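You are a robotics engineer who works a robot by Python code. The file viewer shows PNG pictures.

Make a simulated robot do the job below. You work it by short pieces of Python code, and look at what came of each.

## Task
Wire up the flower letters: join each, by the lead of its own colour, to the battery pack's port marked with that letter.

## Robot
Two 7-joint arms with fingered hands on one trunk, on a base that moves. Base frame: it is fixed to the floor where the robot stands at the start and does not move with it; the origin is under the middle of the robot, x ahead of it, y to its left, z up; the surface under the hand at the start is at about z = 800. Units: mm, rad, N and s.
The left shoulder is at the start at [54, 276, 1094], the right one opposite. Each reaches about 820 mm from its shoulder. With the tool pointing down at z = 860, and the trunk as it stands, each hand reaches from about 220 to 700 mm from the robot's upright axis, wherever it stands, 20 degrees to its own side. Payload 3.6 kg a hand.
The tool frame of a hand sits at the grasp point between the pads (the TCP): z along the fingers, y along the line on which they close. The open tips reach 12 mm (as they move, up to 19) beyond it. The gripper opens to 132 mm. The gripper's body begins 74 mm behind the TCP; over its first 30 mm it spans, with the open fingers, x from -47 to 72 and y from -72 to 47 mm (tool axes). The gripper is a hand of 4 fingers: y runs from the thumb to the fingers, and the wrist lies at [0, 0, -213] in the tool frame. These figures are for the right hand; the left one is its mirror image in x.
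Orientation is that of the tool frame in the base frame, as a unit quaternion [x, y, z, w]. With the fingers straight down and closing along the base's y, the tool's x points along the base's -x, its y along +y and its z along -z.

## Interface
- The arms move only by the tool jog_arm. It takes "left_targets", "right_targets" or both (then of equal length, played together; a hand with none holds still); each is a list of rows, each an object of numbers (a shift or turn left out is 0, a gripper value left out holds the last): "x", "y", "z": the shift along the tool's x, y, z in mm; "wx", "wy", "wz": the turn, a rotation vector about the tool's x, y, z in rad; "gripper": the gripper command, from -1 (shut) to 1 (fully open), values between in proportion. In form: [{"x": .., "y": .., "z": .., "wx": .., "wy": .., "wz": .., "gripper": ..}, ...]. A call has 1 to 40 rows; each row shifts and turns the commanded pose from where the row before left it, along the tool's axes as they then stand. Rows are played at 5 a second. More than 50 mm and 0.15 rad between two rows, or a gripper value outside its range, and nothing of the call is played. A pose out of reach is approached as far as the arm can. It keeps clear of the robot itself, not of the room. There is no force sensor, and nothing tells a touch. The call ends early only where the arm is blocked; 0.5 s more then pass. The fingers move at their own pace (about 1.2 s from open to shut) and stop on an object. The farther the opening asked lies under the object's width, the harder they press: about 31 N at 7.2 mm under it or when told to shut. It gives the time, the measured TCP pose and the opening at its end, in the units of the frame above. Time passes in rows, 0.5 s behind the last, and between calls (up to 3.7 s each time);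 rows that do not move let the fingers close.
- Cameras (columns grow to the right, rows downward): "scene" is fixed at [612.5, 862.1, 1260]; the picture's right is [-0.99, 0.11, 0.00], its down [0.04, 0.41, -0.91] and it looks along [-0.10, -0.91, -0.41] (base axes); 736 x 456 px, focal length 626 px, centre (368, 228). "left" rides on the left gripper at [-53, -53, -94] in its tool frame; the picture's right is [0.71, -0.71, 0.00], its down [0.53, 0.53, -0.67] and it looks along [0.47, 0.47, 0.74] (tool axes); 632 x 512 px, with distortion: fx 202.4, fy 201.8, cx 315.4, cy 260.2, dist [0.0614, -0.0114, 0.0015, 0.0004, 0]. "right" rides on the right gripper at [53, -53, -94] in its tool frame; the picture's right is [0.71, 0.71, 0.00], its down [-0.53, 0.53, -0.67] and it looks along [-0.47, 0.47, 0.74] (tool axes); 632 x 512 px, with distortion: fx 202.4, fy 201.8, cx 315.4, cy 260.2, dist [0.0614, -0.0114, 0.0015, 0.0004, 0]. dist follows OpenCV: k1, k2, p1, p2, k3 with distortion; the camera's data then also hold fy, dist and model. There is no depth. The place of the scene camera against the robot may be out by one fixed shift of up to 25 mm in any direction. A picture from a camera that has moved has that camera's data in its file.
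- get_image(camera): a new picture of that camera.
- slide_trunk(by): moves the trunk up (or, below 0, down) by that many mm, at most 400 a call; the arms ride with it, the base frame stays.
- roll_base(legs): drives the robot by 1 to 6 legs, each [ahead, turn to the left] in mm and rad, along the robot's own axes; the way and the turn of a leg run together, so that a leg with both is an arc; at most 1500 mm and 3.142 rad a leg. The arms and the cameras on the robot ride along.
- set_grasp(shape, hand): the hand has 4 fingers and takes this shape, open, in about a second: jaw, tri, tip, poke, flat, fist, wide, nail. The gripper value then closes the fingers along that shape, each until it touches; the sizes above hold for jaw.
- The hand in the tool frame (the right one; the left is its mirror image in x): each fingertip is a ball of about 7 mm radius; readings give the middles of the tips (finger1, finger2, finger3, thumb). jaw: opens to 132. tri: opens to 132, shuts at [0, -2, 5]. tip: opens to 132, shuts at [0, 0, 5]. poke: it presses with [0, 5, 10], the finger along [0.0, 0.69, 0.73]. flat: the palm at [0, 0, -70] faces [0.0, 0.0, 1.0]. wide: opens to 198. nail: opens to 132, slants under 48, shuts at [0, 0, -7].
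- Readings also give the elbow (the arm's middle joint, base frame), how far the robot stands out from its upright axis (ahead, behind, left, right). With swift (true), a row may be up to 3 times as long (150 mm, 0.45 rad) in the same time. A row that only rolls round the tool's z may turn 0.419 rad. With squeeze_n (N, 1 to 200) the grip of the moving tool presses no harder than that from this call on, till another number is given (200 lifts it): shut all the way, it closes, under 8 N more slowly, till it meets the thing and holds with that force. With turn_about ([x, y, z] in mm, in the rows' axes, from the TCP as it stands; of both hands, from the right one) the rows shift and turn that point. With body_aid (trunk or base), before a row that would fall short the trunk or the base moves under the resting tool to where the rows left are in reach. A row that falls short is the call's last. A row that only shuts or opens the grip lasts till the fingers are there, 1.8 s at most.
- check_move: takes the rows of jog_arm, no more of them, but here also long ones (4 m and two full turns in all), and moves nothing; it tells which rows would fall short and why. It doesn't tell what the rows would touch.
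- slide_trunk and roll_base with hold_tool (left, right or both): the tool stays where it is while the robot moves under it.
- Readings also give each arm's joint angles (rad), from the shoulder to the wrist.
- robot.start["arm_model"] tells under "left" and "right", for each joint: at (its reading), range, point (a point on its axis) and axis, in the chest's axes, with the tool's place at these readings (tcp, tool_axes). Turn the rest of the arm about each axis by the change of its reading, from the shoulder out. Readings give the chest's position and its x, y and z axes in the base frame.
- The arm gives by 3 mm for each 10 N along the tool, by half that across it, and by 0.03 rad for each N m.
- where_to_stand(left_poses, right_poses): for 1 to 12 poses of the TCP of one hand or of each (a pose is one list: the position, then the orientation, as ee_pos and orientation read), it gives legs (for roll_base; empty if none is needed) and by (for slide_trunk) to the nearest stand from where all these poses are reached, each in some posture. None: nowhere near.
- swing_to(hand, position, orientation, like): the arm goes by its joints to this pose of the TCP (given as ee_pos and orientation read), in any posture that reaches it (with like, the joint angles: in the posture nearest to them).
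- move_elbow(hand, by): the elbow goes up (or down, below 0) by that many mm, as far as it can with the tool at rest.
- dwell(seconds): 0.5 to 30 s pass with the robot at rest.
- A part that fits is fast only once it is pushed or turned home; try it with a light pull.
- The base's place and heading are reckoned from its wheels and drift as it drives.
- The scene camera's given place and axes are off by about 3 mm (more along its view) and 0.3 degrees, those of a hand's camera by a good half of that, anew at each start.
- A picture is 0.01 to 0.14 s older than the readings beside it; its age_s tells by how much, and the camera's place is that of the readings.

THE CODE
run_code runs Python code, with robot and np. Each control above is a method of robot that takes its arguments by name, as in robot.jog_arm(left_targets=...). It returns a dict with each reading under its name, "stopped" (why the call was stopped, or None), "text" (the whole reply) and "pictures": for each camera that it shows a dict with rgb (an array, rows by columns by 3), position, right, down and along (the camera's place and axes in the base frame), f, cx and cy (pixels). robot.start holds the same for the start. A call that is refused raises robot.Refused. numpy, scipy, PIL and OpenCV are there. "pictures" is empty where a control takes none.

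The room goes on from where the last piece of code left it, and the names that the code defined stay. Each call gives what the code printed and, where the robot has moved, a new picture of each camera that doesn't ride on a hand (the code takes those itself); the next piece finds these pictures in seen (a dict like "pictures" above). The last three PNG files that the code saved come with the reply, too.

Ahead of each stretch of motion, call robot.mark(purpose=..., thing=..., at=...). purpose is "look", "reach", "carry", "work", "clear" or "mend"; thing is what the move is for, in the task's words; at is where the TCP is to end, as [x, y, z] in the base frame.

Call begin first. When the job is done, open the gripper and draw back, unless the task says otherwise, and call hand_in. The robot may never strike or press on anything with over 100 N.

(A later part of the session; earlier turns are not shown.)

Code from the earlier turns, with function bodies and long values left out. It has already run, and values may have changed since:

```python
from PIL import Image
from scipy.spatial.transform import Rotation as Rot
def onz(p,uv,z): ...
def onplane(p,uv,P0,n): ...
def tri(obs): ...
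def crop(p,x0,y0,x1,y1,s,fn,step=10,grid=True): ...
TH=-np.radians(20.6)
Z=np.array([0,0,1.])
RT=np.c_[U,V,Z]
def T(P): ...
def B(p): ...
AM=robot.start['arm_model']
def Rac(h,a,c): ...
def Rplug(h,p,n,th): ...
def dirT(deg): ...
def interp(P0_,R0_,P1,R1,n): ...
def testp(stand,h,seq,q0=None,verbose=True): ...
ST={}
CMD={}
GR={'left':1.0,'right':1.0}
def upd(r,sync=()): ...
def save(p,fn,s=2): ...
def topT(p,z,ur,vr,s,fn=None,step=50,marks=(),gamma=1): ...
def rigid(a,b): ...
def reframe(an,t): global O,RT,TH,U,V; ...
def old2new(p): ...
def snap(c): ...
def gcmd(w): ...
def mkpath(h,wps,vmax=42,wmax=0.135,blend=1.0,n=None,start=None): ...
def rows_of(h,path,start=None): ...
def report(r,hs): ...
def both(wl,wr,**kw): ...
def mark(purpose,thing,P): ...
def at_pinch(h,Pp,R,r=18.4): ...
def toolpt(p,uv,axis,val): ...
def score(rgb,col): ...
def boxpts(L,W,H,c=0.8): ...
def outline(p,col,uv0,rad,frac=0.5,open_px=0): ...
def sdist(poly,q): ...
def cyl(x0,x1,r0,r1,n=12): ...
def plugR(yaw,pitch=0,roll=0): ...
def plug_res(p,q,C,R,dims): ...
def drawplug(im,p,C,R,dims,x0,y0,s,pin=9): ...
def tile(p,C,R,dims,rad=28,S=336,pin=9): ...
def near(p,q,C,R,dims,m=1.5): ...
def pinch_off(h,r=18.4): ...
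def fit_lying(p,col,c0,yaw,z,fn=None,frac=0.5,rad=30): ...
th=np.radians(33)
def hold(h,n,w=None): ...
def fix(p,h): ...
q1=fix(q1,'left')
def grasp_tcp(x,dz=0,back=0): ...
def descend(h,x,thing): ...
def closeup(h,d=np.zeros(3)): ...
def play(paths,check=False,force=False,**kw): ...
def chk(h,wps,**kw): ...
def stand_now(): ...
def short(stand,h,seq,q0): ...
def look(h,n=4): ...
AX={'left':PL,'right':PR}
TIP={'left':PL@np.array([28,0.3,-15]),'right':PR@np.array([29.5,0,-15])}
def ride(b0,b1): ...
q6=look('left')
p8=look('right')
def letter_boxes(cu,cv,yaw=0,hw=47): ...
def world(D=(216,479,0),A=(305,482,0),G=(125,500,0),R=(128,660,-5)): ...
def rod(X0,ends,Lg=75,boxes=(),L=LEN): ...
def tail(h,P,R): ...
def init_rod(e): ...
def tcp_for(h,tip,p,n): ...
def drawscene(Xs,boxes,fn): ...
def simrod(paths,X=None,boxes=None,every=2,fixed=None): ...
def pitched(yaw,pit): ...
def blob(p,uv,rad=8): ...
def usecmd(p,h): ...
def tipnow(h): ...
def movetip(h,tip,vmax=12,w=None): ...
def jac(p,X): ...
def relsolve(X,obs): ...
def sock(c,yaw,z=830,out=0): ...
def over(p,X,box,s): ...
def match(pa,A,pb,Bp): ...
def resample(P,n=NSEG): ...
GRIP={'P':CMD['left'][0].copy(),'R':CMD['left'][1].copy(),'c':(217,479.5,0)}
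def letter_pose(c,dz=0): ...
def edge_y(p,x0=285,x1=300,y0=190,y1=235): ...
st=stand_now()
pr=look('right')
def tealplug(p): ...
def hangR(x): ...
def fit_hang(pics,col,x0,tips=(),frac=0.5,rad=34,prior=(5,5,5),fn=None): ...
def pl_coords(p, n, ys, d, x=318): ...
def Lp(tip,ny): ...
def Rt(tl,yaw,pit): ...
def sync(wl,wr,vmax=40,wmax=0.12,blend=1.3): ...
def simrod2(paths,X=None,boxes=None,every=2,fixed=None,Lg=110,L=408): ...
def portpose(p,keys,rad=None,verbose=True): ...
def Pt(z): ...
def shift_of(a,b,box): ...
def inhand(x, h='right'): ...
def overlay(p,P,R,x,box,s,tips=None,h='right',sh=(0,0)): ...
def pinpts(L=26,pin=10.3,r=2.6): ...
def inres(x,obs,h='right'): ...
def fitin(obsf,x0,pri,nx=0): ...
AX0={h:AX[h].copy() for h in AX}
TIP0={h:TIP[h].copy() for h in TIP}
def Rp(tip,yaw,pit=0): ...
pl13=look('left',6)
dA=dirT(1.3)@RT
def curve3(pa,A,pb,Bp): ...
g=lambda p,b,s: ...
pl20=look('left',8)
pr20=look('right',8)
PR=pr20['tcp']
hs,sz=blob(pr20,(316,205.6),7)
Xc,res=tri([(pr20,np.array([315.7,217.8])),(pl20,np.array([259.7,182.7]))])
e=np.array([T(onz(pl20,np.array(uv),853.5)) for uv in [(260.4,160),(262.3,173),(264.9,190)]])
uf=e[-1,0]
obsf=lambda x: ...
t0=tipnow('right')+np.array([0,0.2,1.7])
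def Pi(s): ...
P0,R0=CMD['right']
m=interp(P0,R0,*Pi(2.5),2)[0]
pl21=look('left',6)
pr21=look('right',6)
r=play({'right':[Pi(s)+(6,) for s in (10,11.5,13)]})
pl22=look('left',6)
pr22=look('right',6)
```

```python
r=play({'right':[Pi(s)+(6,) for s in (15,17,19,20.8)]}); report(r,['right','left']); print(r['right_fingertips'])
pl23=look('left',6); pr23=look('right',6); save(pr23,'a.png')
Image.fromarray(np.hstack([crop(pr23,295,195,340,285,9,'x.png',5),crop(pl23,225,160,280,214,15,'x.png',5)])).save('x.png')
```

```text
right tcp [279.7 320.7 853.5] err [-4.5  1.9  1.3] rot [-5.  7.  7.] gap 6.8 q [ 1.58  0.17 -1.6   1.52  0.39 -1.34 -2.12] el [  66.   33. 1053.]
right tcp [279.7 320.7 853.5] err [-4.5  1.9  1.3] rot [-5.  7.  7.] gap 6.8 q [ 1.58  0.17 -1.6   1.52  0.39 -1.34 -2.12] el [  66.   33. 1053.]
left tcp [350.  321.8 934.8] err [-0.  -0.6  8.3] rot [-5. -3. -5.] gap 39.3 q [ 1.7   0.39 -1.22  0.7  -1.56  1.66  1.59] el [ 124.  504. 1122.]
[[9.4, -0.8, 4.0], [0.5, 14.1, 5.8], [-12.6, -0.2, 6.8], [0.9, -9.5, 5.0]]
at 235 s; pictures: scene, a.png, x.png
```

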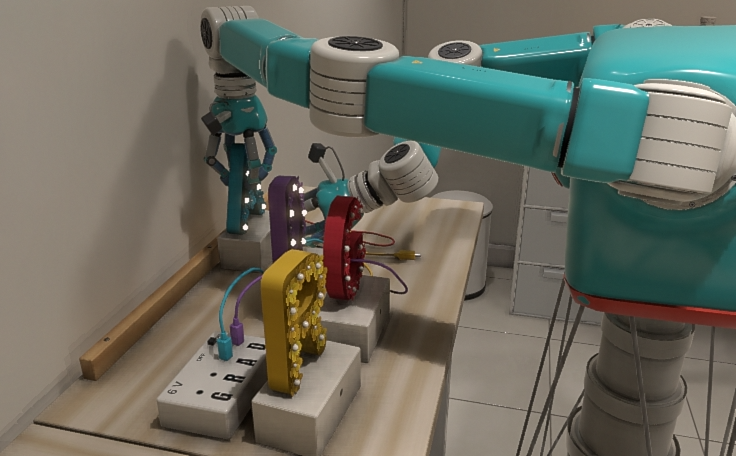

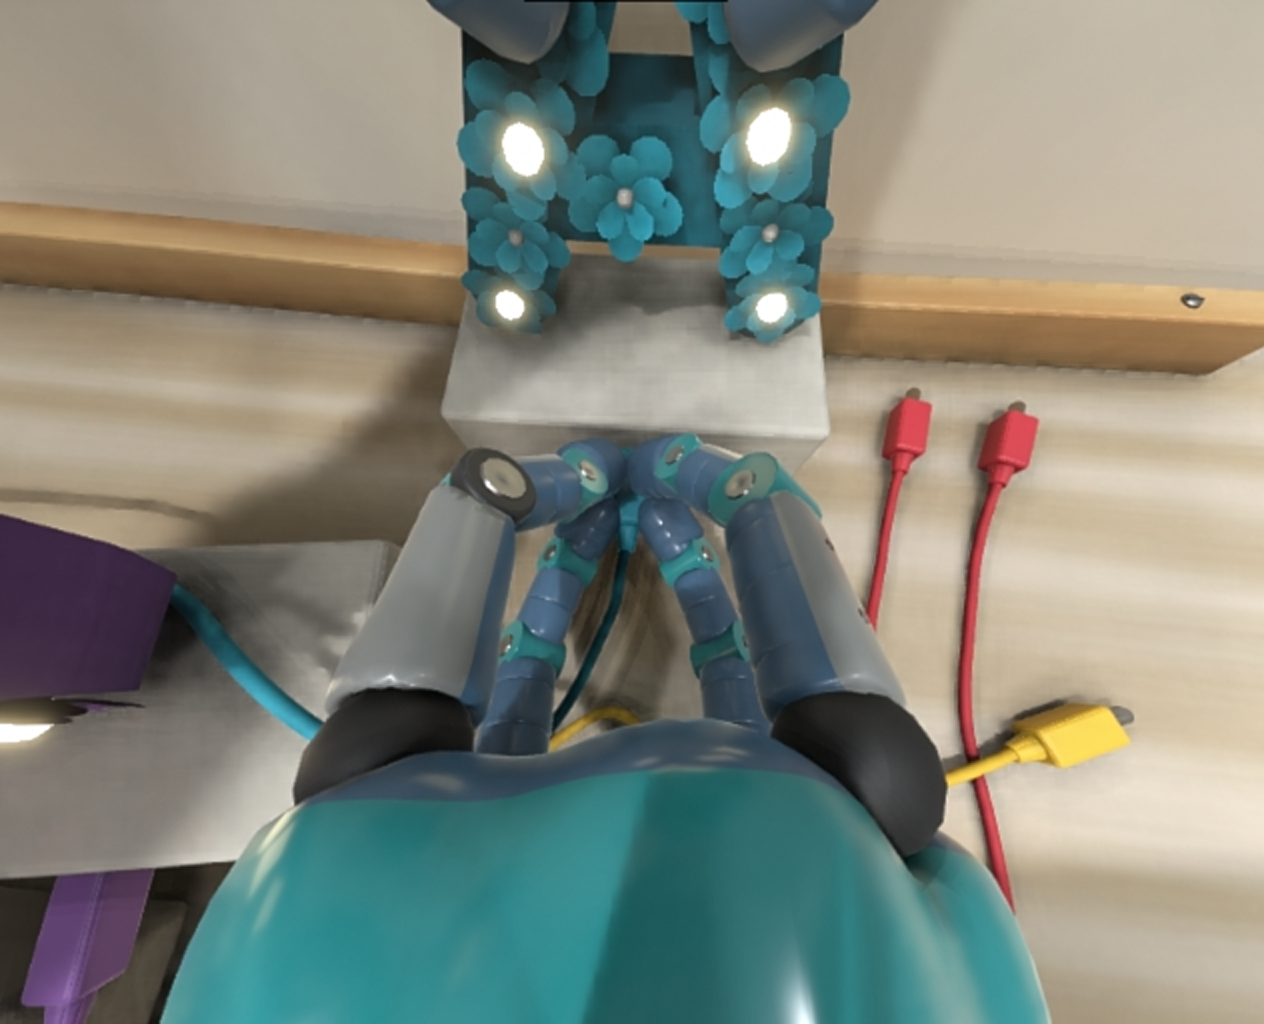

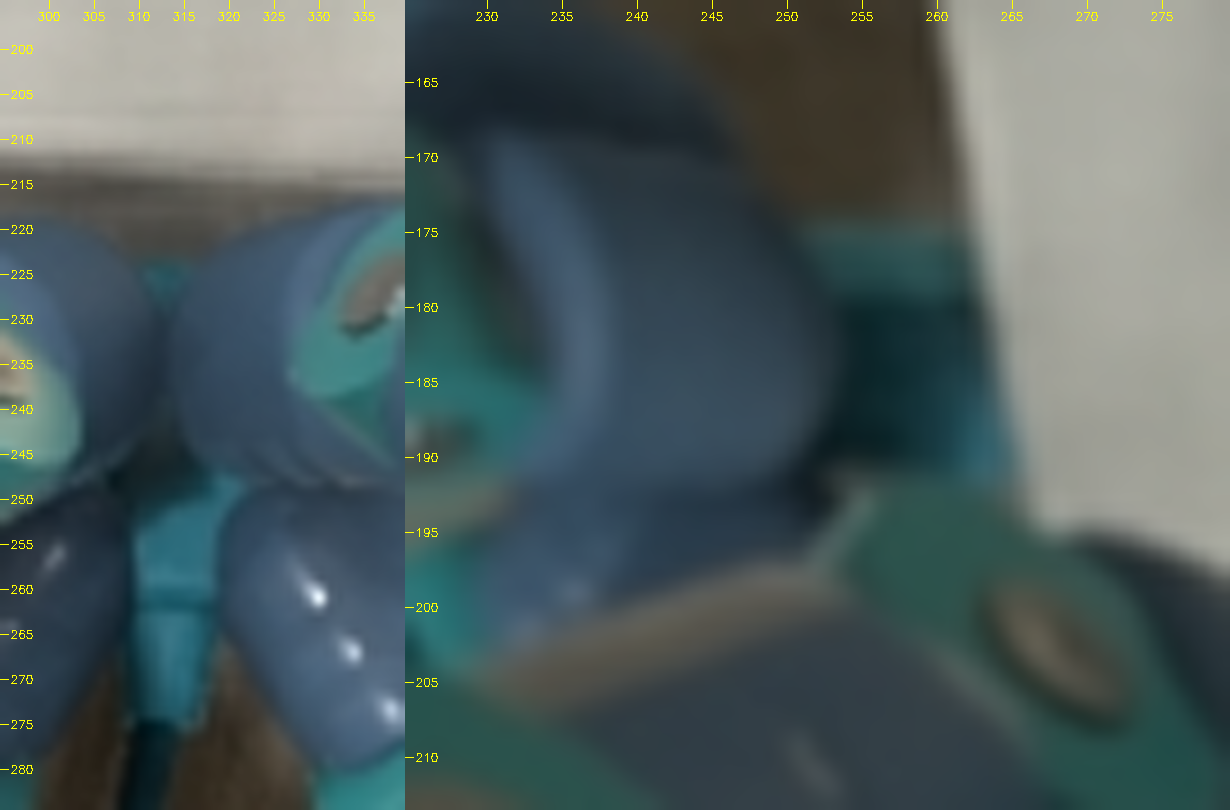

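```python
e0=edge_y(pr23,270,290,195,225)
r=play({'right':[Pi(22.2)+(6,)]}); report(r,['right']); pr24=look('right',4)
mark('work',"teal plug in A's socket, light pull",Pi(14.3)[0])
r=play({'right':[Pi(s)+(6,) for s in (19.5,16.5,14.6,14.2)]}); report(r,['right','left']); pr25=look('right',4)
print(e0,edge_y(pr24,270,290,195,225),edge_y(pr25,270,290,195,225))
Image.fromarray(np.hstack([crop(p,295,195,340,285,9,'x.png',5) for p in (pr23,pr24,pr25)])).save('x.png')
```

```text
right tcp [279.8 320.7 853.5] err [-5.8  1.9  1.3] rot [-3.  9.  4.] gap 6.6 q [ 1.58  0.18 -1.6   1.52  0.39 -1.33 -2.12] el [  66.   33. 1053.]
right tcp [279.8 320.7 853.5] err [-5.8  1.9  1.3] rot [-3.  9.  4.] gap 6.6 q [ 1.58  0.18 -1.6   1.52  0.39 -1.33 -2.12] el [  66.   33. 1053.]
right tcp [280.3 318.7 852.2] err [ 2.7 -0.  -0. ] rot [-2. -3.  3.] gap 6.4 q [ 1.57  0.18 -1.6   1.53  0.38 -1.35 -2.11] el [  62.   33. 1048.]
right tcp [280.3 318.7 852.2] err [ 2.7 -0.  -0. ] rot [-2. -3.  3.] gap 6.4 q [ 1.57  0.18 -1.6   1.53  0.38 -1.35 -2.11] el [  62.   33. 1048.]
left tcp [350.5 321.1 935.9] err [ 0.5 -1.3  9.4] rot [-7. -3. -8.] gap 39.3 q [ 1.7   0.39 -1.22  0.71 -1.56  1.67  1.59] el [ 124.  504. 1122.]
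211.77010084491687 211.76535626535627 211.08701436934538
at 236 s; pictures: scene, x.png
```

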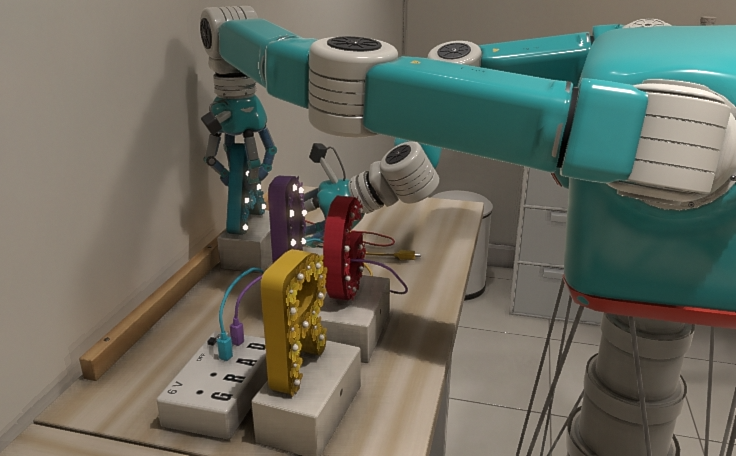

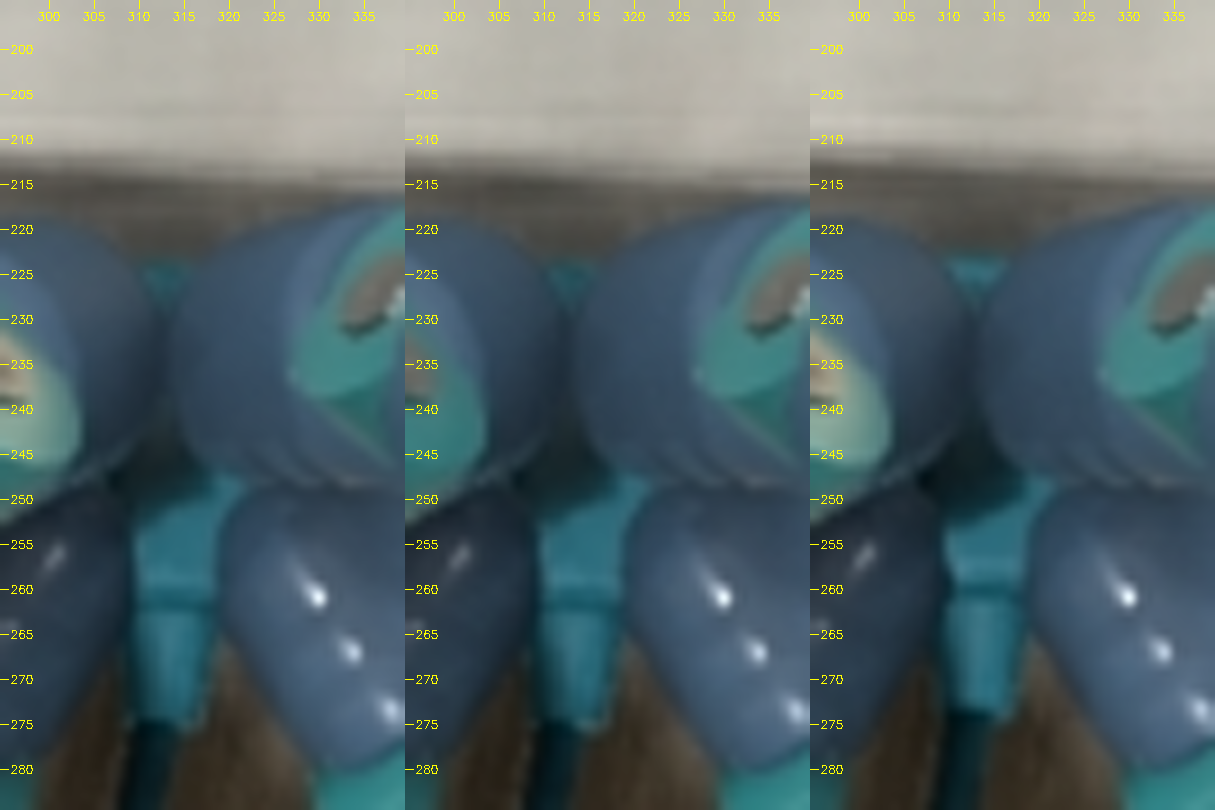

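```python
for nm,uv,z in [('D BR top',(185,89),853.5),('D BR foot',(213,84),800),('D back top',(152,5),853.5),('A FL',(251.8,104),853.5),('A BL',(353.5,105),853.5)]: print(nm,T(onz(pl13,np.array(uv,float),z)).round(1))
for nm,uv,z in [('D BR top',(193,270.5),853.5),('rail foot',(430,179),800),('rail foot',(200,160.5),800),('A FR',(414.5,217),853.5),('A FL',(221,206),853.5)]: print(nm,T(onz(pr23,np.array(uv,float),z)).round(1))
AX['right']=AX0['right'].copy(); TIP['right']=TIP0['right'].copy()
y2=fit_lying(pr23,'yellow',T(onz(pr23,np.array([540,367.]),806))[:2],-68,806,fn='a.png',frac=0.5,rad=40); print('Y2',y2)
for uv in [(453,215),(504,223)]:
    print('red',fit_lying(pr23,'red',T(onz(pr23,np.array(uv,float),806))[:2],-20,806,frac=0.5))
qR=np.array(ST['r']['right_joint angles']); qL=np.array(ST['r']['left_joint angles'])
for hd in (-50,-58,-66):
    R=Rplug('right',dirT(hd),Z,th); x=(y2[0],y2[1],hd)
    print(hd,chk('right',[(B([225,250,900]),interp(*CMD['right'],grasp_tcp(x),R,2)[0][1]),(grasp_tcp(x,36,10),R),(grasp_tcp(x,0),R)])[:260]); testp(st,'right',[('g',T(grasp_tcp(x,0)),R)],qR)
print([np.round(j,2) for j in AM['right']['range']] if 'range' in AM['right'] else AM['right'].keys())
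```

```text
D BR top [261.6 384.5 853.5]
D BR foot [260.4 384.9 800. ]
D back top [258.4 417.3 853.5]
A FL [302.7 379.2 853.5]
A BL [371.3 381.  853.5]
D BR top [261.  386.1 853.5]
rail foot [383.7 216.2 800. ]
rail foot [385.1 442.5 800. ]
A FR [306.4 260.3 853.5]
A FL [303.5 380.5 853.5]
Y2 [226.8 167.4 -68. ]
red [340.9 203.6 -16. ]
red [337.4 163.3 -22.9]
-50 every row is in reach
right g        ep    0/   0 m 0.12@2 q [ 1.81  0.08 -1.91  1.43  1.16 -1.72 -1.39] el [  60.   79. 1107.] wr [107. 310. 939.]
-58 every row is in reach
right g        ep    0/   0 m 0.06@2 q [ 1.8   0.02 -1.91  1.28  1.25 -1.76 -1.39] el [  55.   95. 1098.] wr [128. 326. 939.]
-66 every row is in reach
right g        ep    0/   0 m 0.00@2 q [ 1.77 -0.04 -1.9   1.12  1.32 -1.81 -1.4 ] el [  51.  109. 1086.] wr [151. 338. 939.]
[array([-1.1,  3. ]), array([-0. ,  2.6]), array([-2.6,  2.6]), array([0. , 2.5]), array([-2.9,  2.9]), array([-2.,  2.]), array([-3.,  3.])]
at 236 s; pictures: scene, a.png
```

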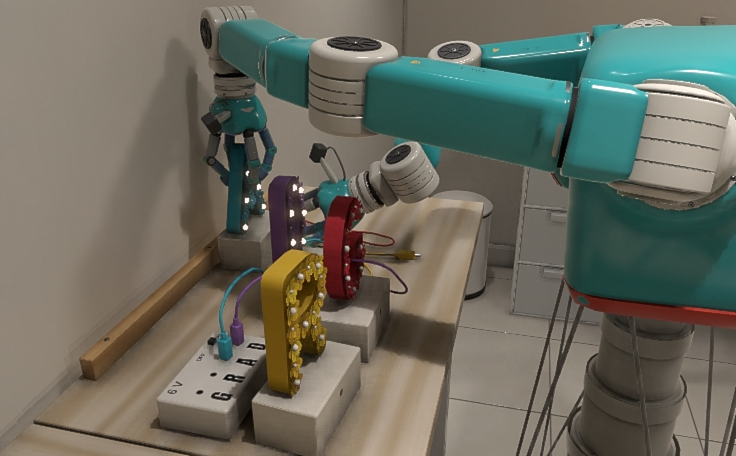

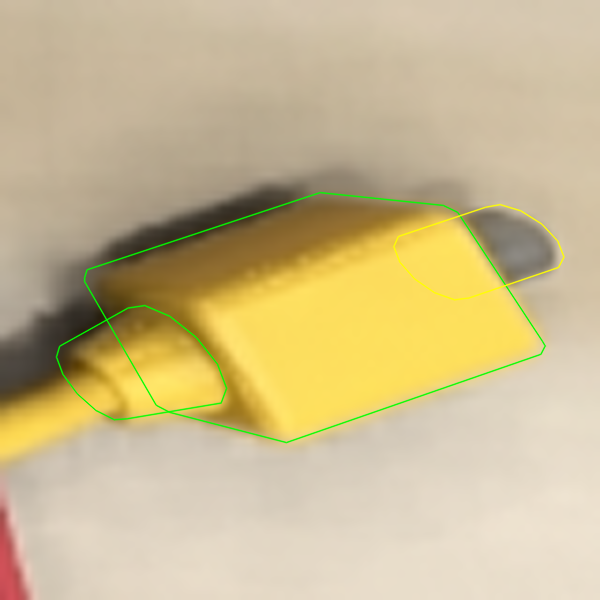

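```python
P,R=CMD['right']; P=P+dirT(1.3)*2.3; a=R[:,2]
path=[(P,R,16),(P,R,16),(P,R,26),(P+Z*2,R,28)]
GR0=GR['right']; GR['right']=28/66-1; Pq=P+Z*14-a*32
path+=mkpath('right',[(Pq,R,34)],vmax=14,start=(P+Z*2,R),blend=0.6); GR['right']=GR0
mark('clear',"teal plug in A's socket",Pq)
r=play({'right':path})
GRIP.update(P=np.r_[CMD['left'][0][:2],935.0],R=CMD['left'][1],c=(337.5,320.5,1.4))
x=(y2[0],y2[1],-63); Ry=Rplug('right',dirT(-63),Z,th); Py=grasp_tcp(x,36,10)
I=interp(Pq,R,Py,Ry,4)
wl=[letter_pose((339,321,1.2),2.5)+(None,5),letter_pose((343.5,345,0),2.5),letter_pose((343.5,400,0),2.5),letter_pose((341,455,0),2.5),letter_pose((332,486,0),2.5),letter_pose((332,486,0),-0.5)+(None,3)]
wr=[(I[0][0]+Z*6,I[0][1]),(I[1][0]+Z*10,I[1][1]),(I[2][0]+Z*8,I[2][1]),(Py,Ry),(Py,Ry),(Py,Ry)]
paths=sync(wl,wr,vmax=16,wmax=0.14,blend=1.0); print(len(paths['left']))
mark('carry','letter A, back to its place',wl[-1][0])
r=play(paths); report(r,['left','right'])
```

```text
right tcp [253.2 317.3 881.9] err [1.2 0.7 0.2] rot [-3.  0.  5.] gap 34.1 q [ 1.62  0.22 -1.57  1.68  0.42 -1.45 -2.1 ] el [  67.   24. 1068.]
17
left tcp [344.9 487.  937. ] err [ 0.4 -0.5  2.5] rot [-5. -3. -4.] gap 38.9 q [ 1.55  0.87 -1.19  1.16 -1.52  1.68  1.52] el [ 110.  659. 1116.]
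right tcp [220.9 183.8 860. ] err [2.3 0.3 0.7] rot [-4.  1.  0.] gap 34.2 q [ 1.78  0.03 -1.75  1.22  1.21 -1.93 -1.44] el [  55.   93. 1095.]
left tcp [344.9 487.  937. ] err [ 0.4 -0.5  2.5] rot [-5. -3. -4.] gap 38.9 q [ 1.55  0.87 -1.19  1.16 -1.52  1.68  1.52] el [ 110.  659. 1116.]
right tcp [220.9 183.8 860. ] err [2.3 0.3 0.7] rot [-4.  1.  0.] gap 34.2 q [ 1.78  0.03 -1.75  1.22  1.21 -1.93 -1.44] el [  55.   93. 1095.]
at 243 s; pictures: scene
```

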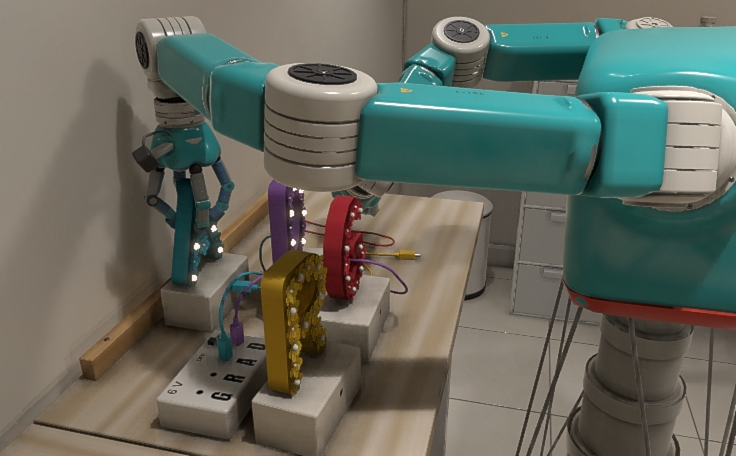

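```python
pl26=look('left',4); pr26=look('right',6); ps26=look('scene',2)
save(pl26,'a.png'); save(pr26,'b.png'); crop(ps26,150,150,350,400,4,'c.png',10)
```

```text
at 243 s; pictures: a.png, b.png, c.png
```

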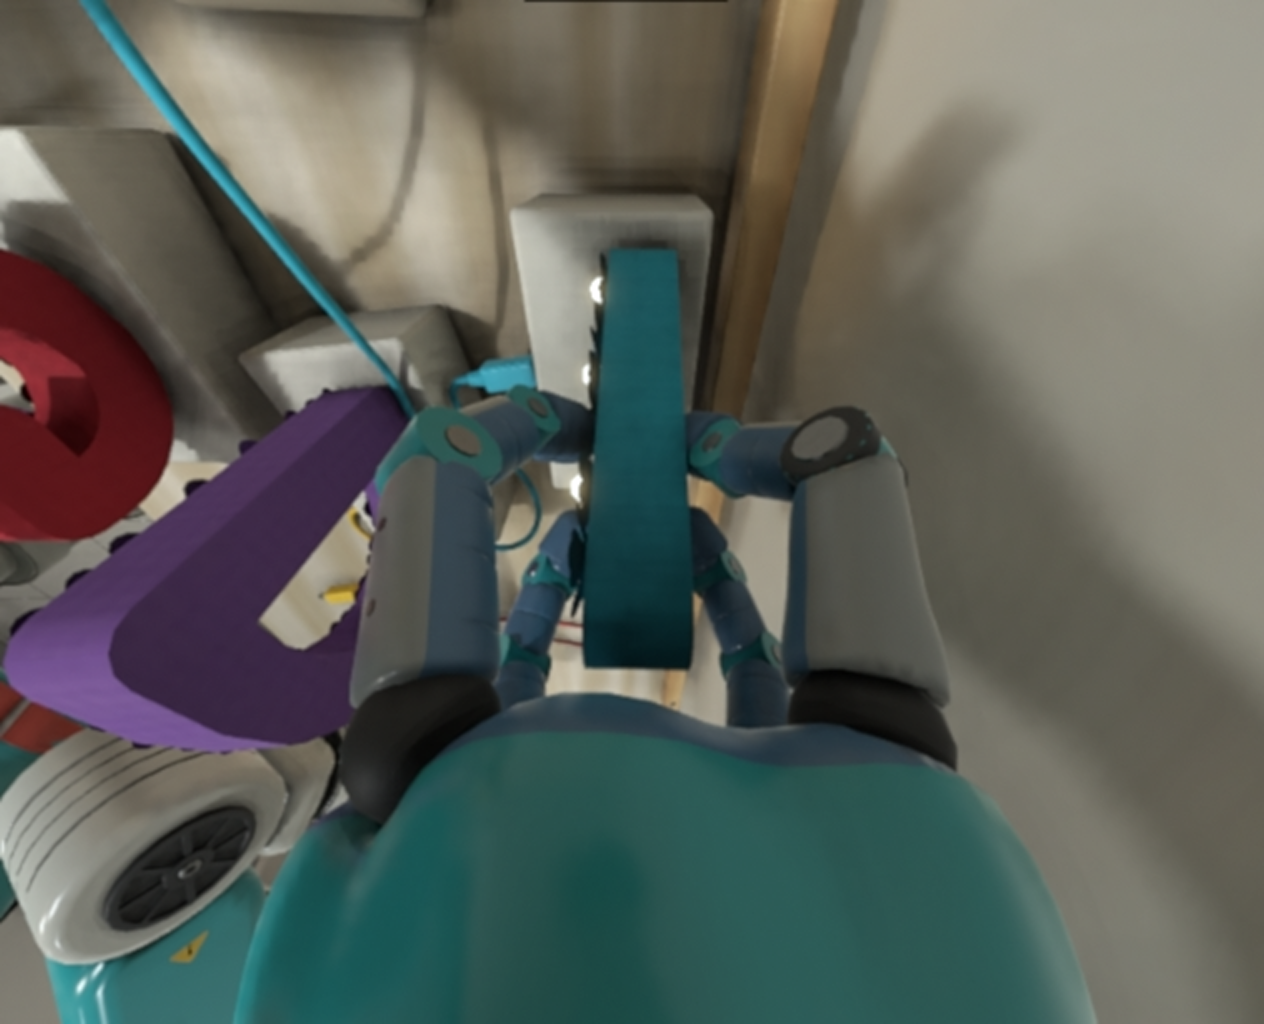

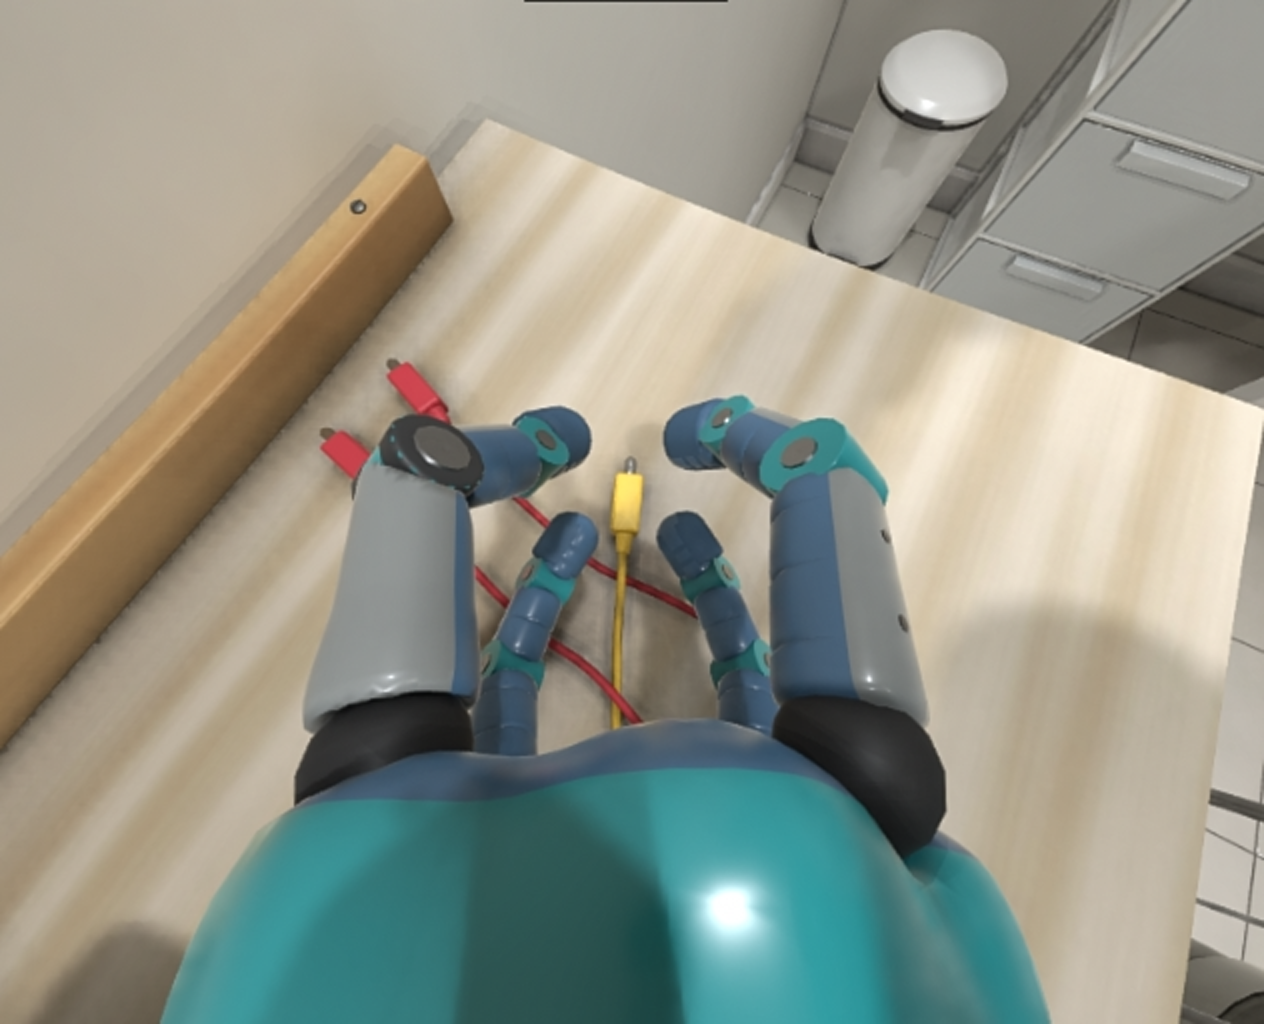

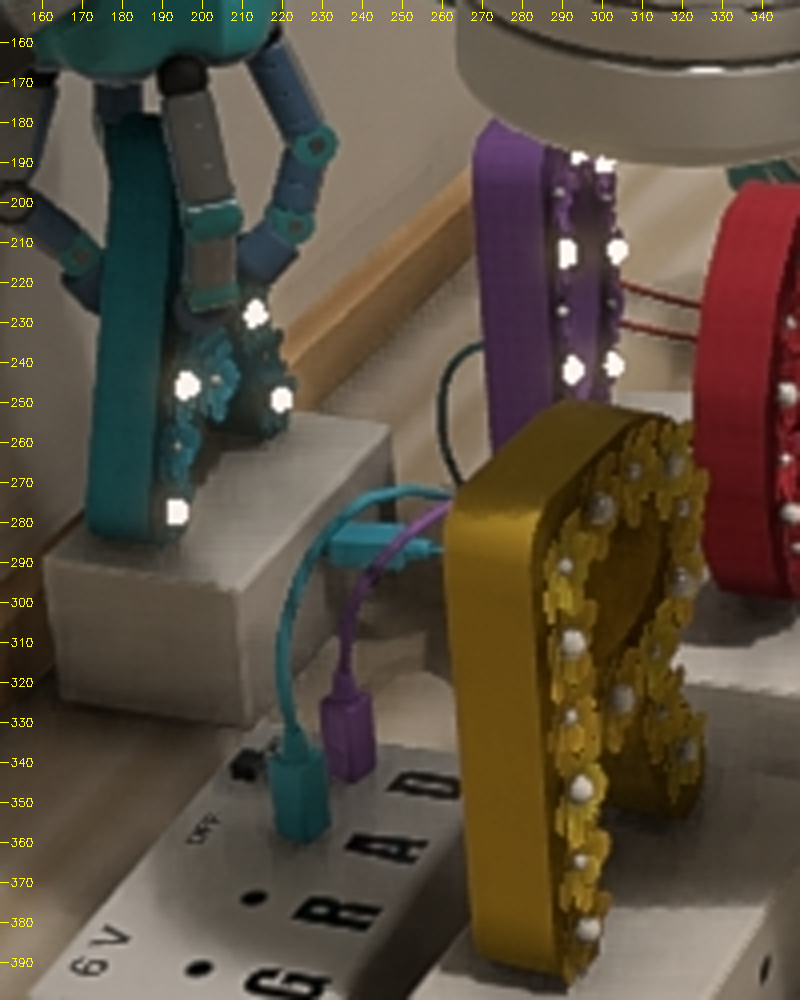

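```python
r=ST['r']; print(r['stands out'],r['trunk travel left (down, up)'],r['robot x, y, heading'],T(r['chest position']),stand_now())
def pq(P,R): return [float(v) for v in P]+[float(v) for v in Rot.from_matrix(R).as_quat()]
def sockpose(c,yaw,s): return Rp(sock(c,yaw,837,-s),yaw)
def topgrip(c,yaw,z=970): return B([c[0]+11*np.cos(np.radians(yaw)),c[1]+11*np.sin(np.radians(yaw)),z]),Rac('left',-Z,dirT(90+yaw))
def stand_after(legs):
    x,y,h=ST['r']['robot x, y, heading']
    for a,t in legs:
        if abs(t)<1e-6: x+=a*np.cos(h); y+=a*np.sin(h)
        else: x+=a/t*(np.sin(h+t)-np.sin(h)); y-=a/t*(np.cos(h+t)-np.cos(h)); h+=t
    q=T([x,y,0]); return np.round([q[0],q[1],np.degrees(h-TH)],1)
for psi in (-5,8,20):
    Rs=[pq(*sockpose((128,660),psi,s)) for s in (-25,12)]+[pq(*sockpose((125,500),0,s)) for s in (-25,12)]
    Ls=[pq(*topgrip((128,660),psi)),pq(*topgrip((125,500),0)),pq(*Lp((233,671,825),80)),pq(*Lp((233,701,825),95))]
    w=robot.where_to_stand(left_poses=Ls,right_poses=Rs); print(psi,w['text'][:300]); 
    if w.get('legs') is not None: print(stand_after(w['legs']))
```

```text
[638.0, 260.0, 480.0, 356.0] [-349.0, 327.0] [92.9, 119.5, -0.49] [-255.3  281.4 1070.1] (np.float64(-266.79928749381423), np.float64(284.3113925927306), np.float64(-6.546668517584811))
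-5 legs: [[0.0, -1.19], [-403.9, 0.0], [0.0, 0.929]]
by: 0.0
[-373.2  673.9  -21.5]
8 legs: [[0.0, -1.19], [-403.9, 0.0], [0.0, 0.929]]
by: 0.0
[-373.2  673.9  -21.5]
20 legs: [[0.0, -1.25], [-237.2, 0.0], [0.0, 1.25]]
by: -200.0
[-315.4  516.5   -6.5]
at 243 s; pictures: scene
```

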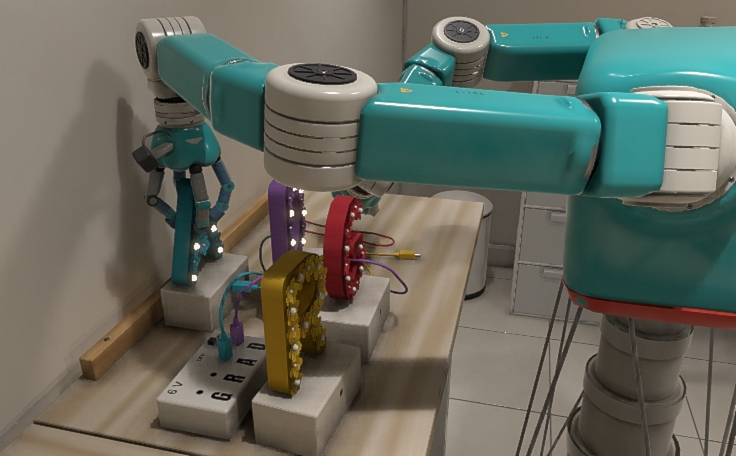

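```python
def to_now(stand,P,R):
    s0=stand_now(); M=Rot.from_euler('z',s0[2]-stand[2],degrees=True).as_matrix(); dz=stand[3] if len(stand)>3 else 0
    return B([s0[0],s0[1],0])+M@(P-B([stand[0],stand[1],0]))-Z*dz, M@R
def chk_at(stand,h,seq):
    wps=[to_now(stand,P,R) for P,R in seq]; P,R=CMD[h]; rows=[]
    for Pn,Rn in wps:
        m=max(1,int(np.ceil(max(np.linalg.norm(Pn-P)/120,Rot.from_matrix(Rn@R.T).magnitude()/0.35))))
        rows+=[(a,b,34) for a,b in interp(P,R,Pn,Rn,m)]; P,R=Pn,Rn
    t=robot.check_move(**{h+'_targets':rows_of(h,rows)[:40]})['text'].split('\n')[0]
    return 'ok' if 'every row' in t else f'[{len(rows)}] '+t.replace(h+' hand would fall short: ','')[:125]
for stand in [(-330,470,5),(-350,470,10),(-350,440,15),(-370,440,20),(-350,400,22),(-380,490,12),(-340,500,0)]:
    print(stand)
    for psi in (-5,8,20):
        pre=[Rp((150,330,1000),10),Rp((60,520,950),15)]
        print('  R sock',psi,chk_at(stand,'right',pre+[sockpose((128,660),psi,s) for s in (-25,12)]))
    print('  G sock',chk_at(stand,'right',pre[:1]+[sockpose((125,500),0,s) for s in (-25,12)]))
```

```text
(-330, 470, 5)
  R sock -5 [9] row 4, 5, 7, 8, 9 (row 4: joint 3, 4 at its end (1 is at the shoulder); short by 16.0 mm and 0.087 rad; the last pose is in r
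  R sock 8 [9] row 4, 5, 7, 8, 9 (row 4: joint 3, 4 at its end (1 is at the shoulder); short by 16.0 mm and 0.087 rad; the last pose is in r
  R sock 20 [9] row 4, 5, 7 (row 4: joint 3, 4 at its end (1 is at the shoulder); short by 16.0 mm and 0.087 rad; another posture of the arm 
  G sock [8] row 4, 5, 6, 7 (row 4: joint 3, 4 at its end (1 is at the shoulder); short by 16.0 mm and 0.087 rad; another posture of the a
(-350, 470, 10)
  R sock -5 [8] row 3, 4, 6, 7, 8 (row 3: joint 3, 4 at its end (1 is at the shoulder); short by 28.0 mm and 0.105 rad; the last pose is in r
  R sock 8 [8] row 3, 4, 6, 7 (row 3: joint 3, 4 at its end (1 is at the shoulder); short by 28.0 mm and 0.105 rad; another posture of the a
  R sock 20 [8] row 3, 4, 6 (row 3: joint 3, 4 at its end (1 is at the shoulder); short by 28.0 mm and 0.105 rad; another posture of the arm 
  G sock [7] row 3, 4, 6 (row 3: joint 3, 4 at its end (1 is at the shoulder); short by 28.0 mm and 0.105 rad; another posture of the arm 
(-350, 440, 15)
  R sock -5 [8] row 3, 4, 6, 7, 8 (row 3: joint 3, 4 at its end (1 is at the shoulder); short by 32.0 mm and 0.122 rad; the last pose is in r
  R sock 8 [8] row 3, 4, 6, 7 (row 3: joint 3, 4 at its end (1 is at the shoulder); short by 32.0 mm and 0.122 rad; another posture of the a
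  R sock 20 [8] row 3, 4, 6 (row 3: joint 3, 4 at its end (1 is at the shoulder); short by 32.0 mm and 0.122 rad; another posture of the arm 
  G sock [7] row 3, 4, 6 (row 3: joint 3, 4 at its end (1 is at the shoulder); short by 32.0 mm and 0.122 rad; another posture of the arm 
(-370, 440, 20)
  R sock -5 [8] row 3, 4, 6, 7 (row 3: joint 3, 4 at its end (1 is at the shoulder); short by 47.0 mm and 0.14 rad; another posture of the ar
  R sock 8 [8] row 3, 4, 6 (row 3: joint 3, 4 at its end (1 is at the shoulder); short by 47.0 mm and 0.14 rad; another posture of the arm r
  R sock 20 [8] row 3, 4, 6 (row 3: joint 3, 4 at its end (1 is at the shoulder); short by 47.0 mm and 0.14 rad; another posture of the arm r
  G sock [7] row 3, 4, 6 (row 3: joint 3, 4 at its end (1 is at the shoulder); short by 47.0 mm and 0.14 rad; another posture of the arm r
(-350, 400, 22)
  R sock -5 [8] row 3, 4, 6, 7, 8 (row 3: joint 4 at its end (1 is at the shoulder); short by 42.0 mm and 0.122 rad; the last pose is in reac
  R sock 8 [8] row 3, 4, 6, 7 (row 3: joint 4 at its end (1 is at the shoulder); short by 42.0 mm and 0.122 rad; another posture of the arm 
  R sock 20 [8] row 3, 4, 6 (row 3: joint 4 at its end (1 is at the shoulder); short by 42.0 mm and 0.122 rad; another posture of the arm rea
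  G sock [7] row 3, 4, 5 (row 3: joint 4 at its end (1 is at the shoulder); short by 42.0 mm and 0.122 rad; another posture of the arm rea
(-380, 490, 12)
  R sock -5 [8] row 3, 4, 5, 6, 7 (row 3: joint 3, 4 at its end (1 is at the shoulder); short by 21.0 mm and 0.07 rad; another posture of the
  R sock 8 [8] row 3, 4, 5, 6 (row 3: joint 3, 4 at its end (1 is at the shoulder); short by 21.0 mm and 0.07 rad; another posture of the ar
  R sock 20 [8] row 3, 4, 5, 6 (row 3: joint 3, 4 at its end (1 is at the shoulder); short by 21.0 mm and 0.07 rad; another posture of the ar
  G sock [7] row 3, 4, 5, 6 (row 3: joint 3, 4 at its end (1 is at the shoulder); short by 21.0 mm and 0.07 rad; another posture of the ar
(-340, 500, 0)
  R sock -5 [9] row 7, 8, 9 (row 7: the arm would meet the robot's body; short by 54.0 mm and 0.105 rad; the last pose is in reach with the t
  R sock 8 [9] row 7, 8 (row 7: the arm would meet the robot's body; short by 38.0 mm and 0.035 rad; another posture of the arm reaches the 
  R sock 20 [9] row 7 (row 7: the arm would meet the robot's body; short by 19.0 mm and 0.017 rad; another posture of the arm reaches the las
  G sock [8] row 7 (row 7: the arm would meet the robot's body; short by 20.0 mm and 0.017 rad; another posture of the arm reaches the las
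at 243 s; pictures: scene
```

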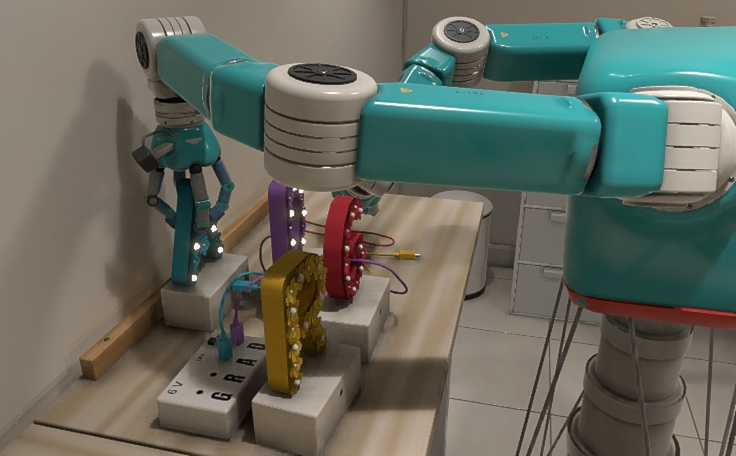

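```python
def via(stand,a,l,z,dy=0):
    p=np.array([stand[0],stand[1],0])+ (dirT(stand[2])@RT)*a+(dirT(stand[2]+90)@RT)*l; p[2]=z; return p
def sh(t): 
    import re
    if t=='ok': return t
    m=re.search(r'\[(\d+)\] rows? ([\d, ]+) \(row \d+: ([^;]*); short by ([\d.]+)',t)
    return f"{m.group(2).strip()}/{m.group(1)} {m.group(3).replace(' (1 is at the shoulder)','').replace('the arm would meet the robot','')[:18]} {m.group(4)}" if m else t
for stand in [(-350,470,10),(-370,470,12),(-370,440,20),(-390,440,20),(-380,490,12),(-390,480,15),(-400,400,28),(-370,500,5)]:
    pre=[Rp(via(stand,560,0,900),stand[2])]
    o=[f'R{psi}: '+sh(chk_at(stand,'right',pre+[sockpose((128,660),psi,s) for s in (12,-10)])) for psi in (-5,8,20)]
    o.append('G: '+sh(chk_at(stand,'right',pre+[sockpose((125,500),0,s) for s in (12,-10)])))
    print(stand,' | '.join(o))
    o=[]
    for nm,seq in [('Rtop',[topgrip((128,660),10,1015),topgrip((128,660),10)]),('portR',[Lp((233,671,1020),85),Lp((233,671,825),85)]),('portG',[Lp((233,701,1020),105),Lp((233,701,825),105)]),('air',[Lp((110,400,950),90),Lp((110,330,870),90)])]:
        o.append(nm+': '+sh(chk_at(stand,'left',[(B(via(stand,480,200,1020)),Rac('left',-Z,dirT(90+stand[2])))]+seq)))
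    print('      ',' | '.join(o))
```

```text
(-350, 470, 10) R-5: 5, 6/6 's body 48.0 | R8: 5/6 's body 10.0 | R20: ok | G: ok
       Rtop: ok | portR: 4/6 the arm is stretch 5.0 | portG: ok | air: 4, 5, 6/6 the arm would meet 90.0
(-370, 470, 12) R-5: 5, 6/6 's body 31.0 | R8: ok | R20: ok | G: ok
       Rtop: ok | portR: 4, 5, 6/6 the arm is stretch 34.0 | portG: ok | air: 4, 5, 6/6 the arm would meet 58.0
(-370, 440, 20) R-5: 5, 6/6 's body 23.0 | R8: ok | R20: ok | G: ok
       Rtop: ok | portR: 5, 6, 7/7 the arm is stretch 78.0 | portG: 4, 5, 6/6 the arm is stretch 42.0 | air: 4, 5, 6, 7/7 the arm would meet 44.0
(-390, 440, 20) R-5: 5/6 's body 19.0 | R8: ok | R20: ok | G: ok
       Rtop: ok | portR: 4, 5, 6, 7/7 the arm is stretch 9.0 | portG: 5, 6, 7/7 the arm is stretch 65.0 | air: 7/7 's body 97.0
(-380, 490, 12) R-5: 4/5 's body 12.0 | R8: ok | R20: ok | G: ok
       Rtop: ok | portR: 4, 5, 6/6 the arm is stretch 44.0 | portG: ok | air: 7/7 's body 32.0
(-390, 480, 15) R-5: 5/5 's body 8.0 | R8: ok | R20: ok | G: ok
       Rtop: ok | portR: 5, 6, 7/7 the arm is stretch 71.0 | portG: 4, 5, 6/6 the arm is stretch 32.0 | air: 7/7 's body 78.0
(-400, 400, 28) R-5: ok | R8: ok | R20: ok | G: ok
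       Rtop: 5, 6/6 the arm is stretch 40.0 | portR: 4, 5, 6, 7/7 the arm is stretch 44.0 | portG: 4, 5, 6, 7/7 the arm is stretch 25.0 | air: 4, 5, 6, 7/7 the arm would meet 25.0
(-370, 500, 5) R-5: 5, 6/6 's body 47.0 | R8: ok | R20: ok | G: ok
       Rtop: ok | portR: ok | portG: ok | air: ok
at 243 s; pictures: scene
```

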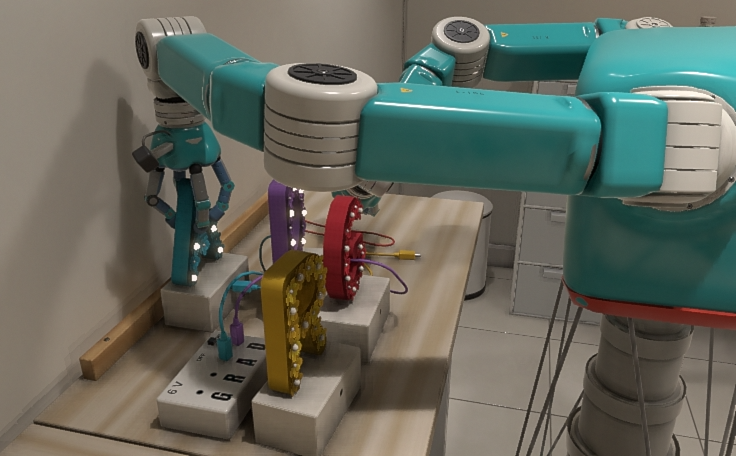

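```python
st0=robot.start['pictures']; print(st0.keys())
Image.fromarray(np.hstack([st0['left']['rgb'],st0['right']['rgb']])).resize((1896,768),Image.BICUBIC).save('a.png')
Image.fromarray(np.vstack([np.hstack([q6['rgb'],q1['rgb']]),np.hstack([pr['rgb'],p8['rgb']])])).resize((1706,1382),Image.BICUBIC).save('b.png')
print(T(st0['left']['position']),T(st0['right']['position']),T([0,0,0]))
```

```text
dict_keys(['scene', 'right', 'left'])
[ 159.   371.5 1152.1] [  14.2   53.3 1185.5] [-309.4  139.1    0. ]
at 243 s; pictures: a.png, b.png
```

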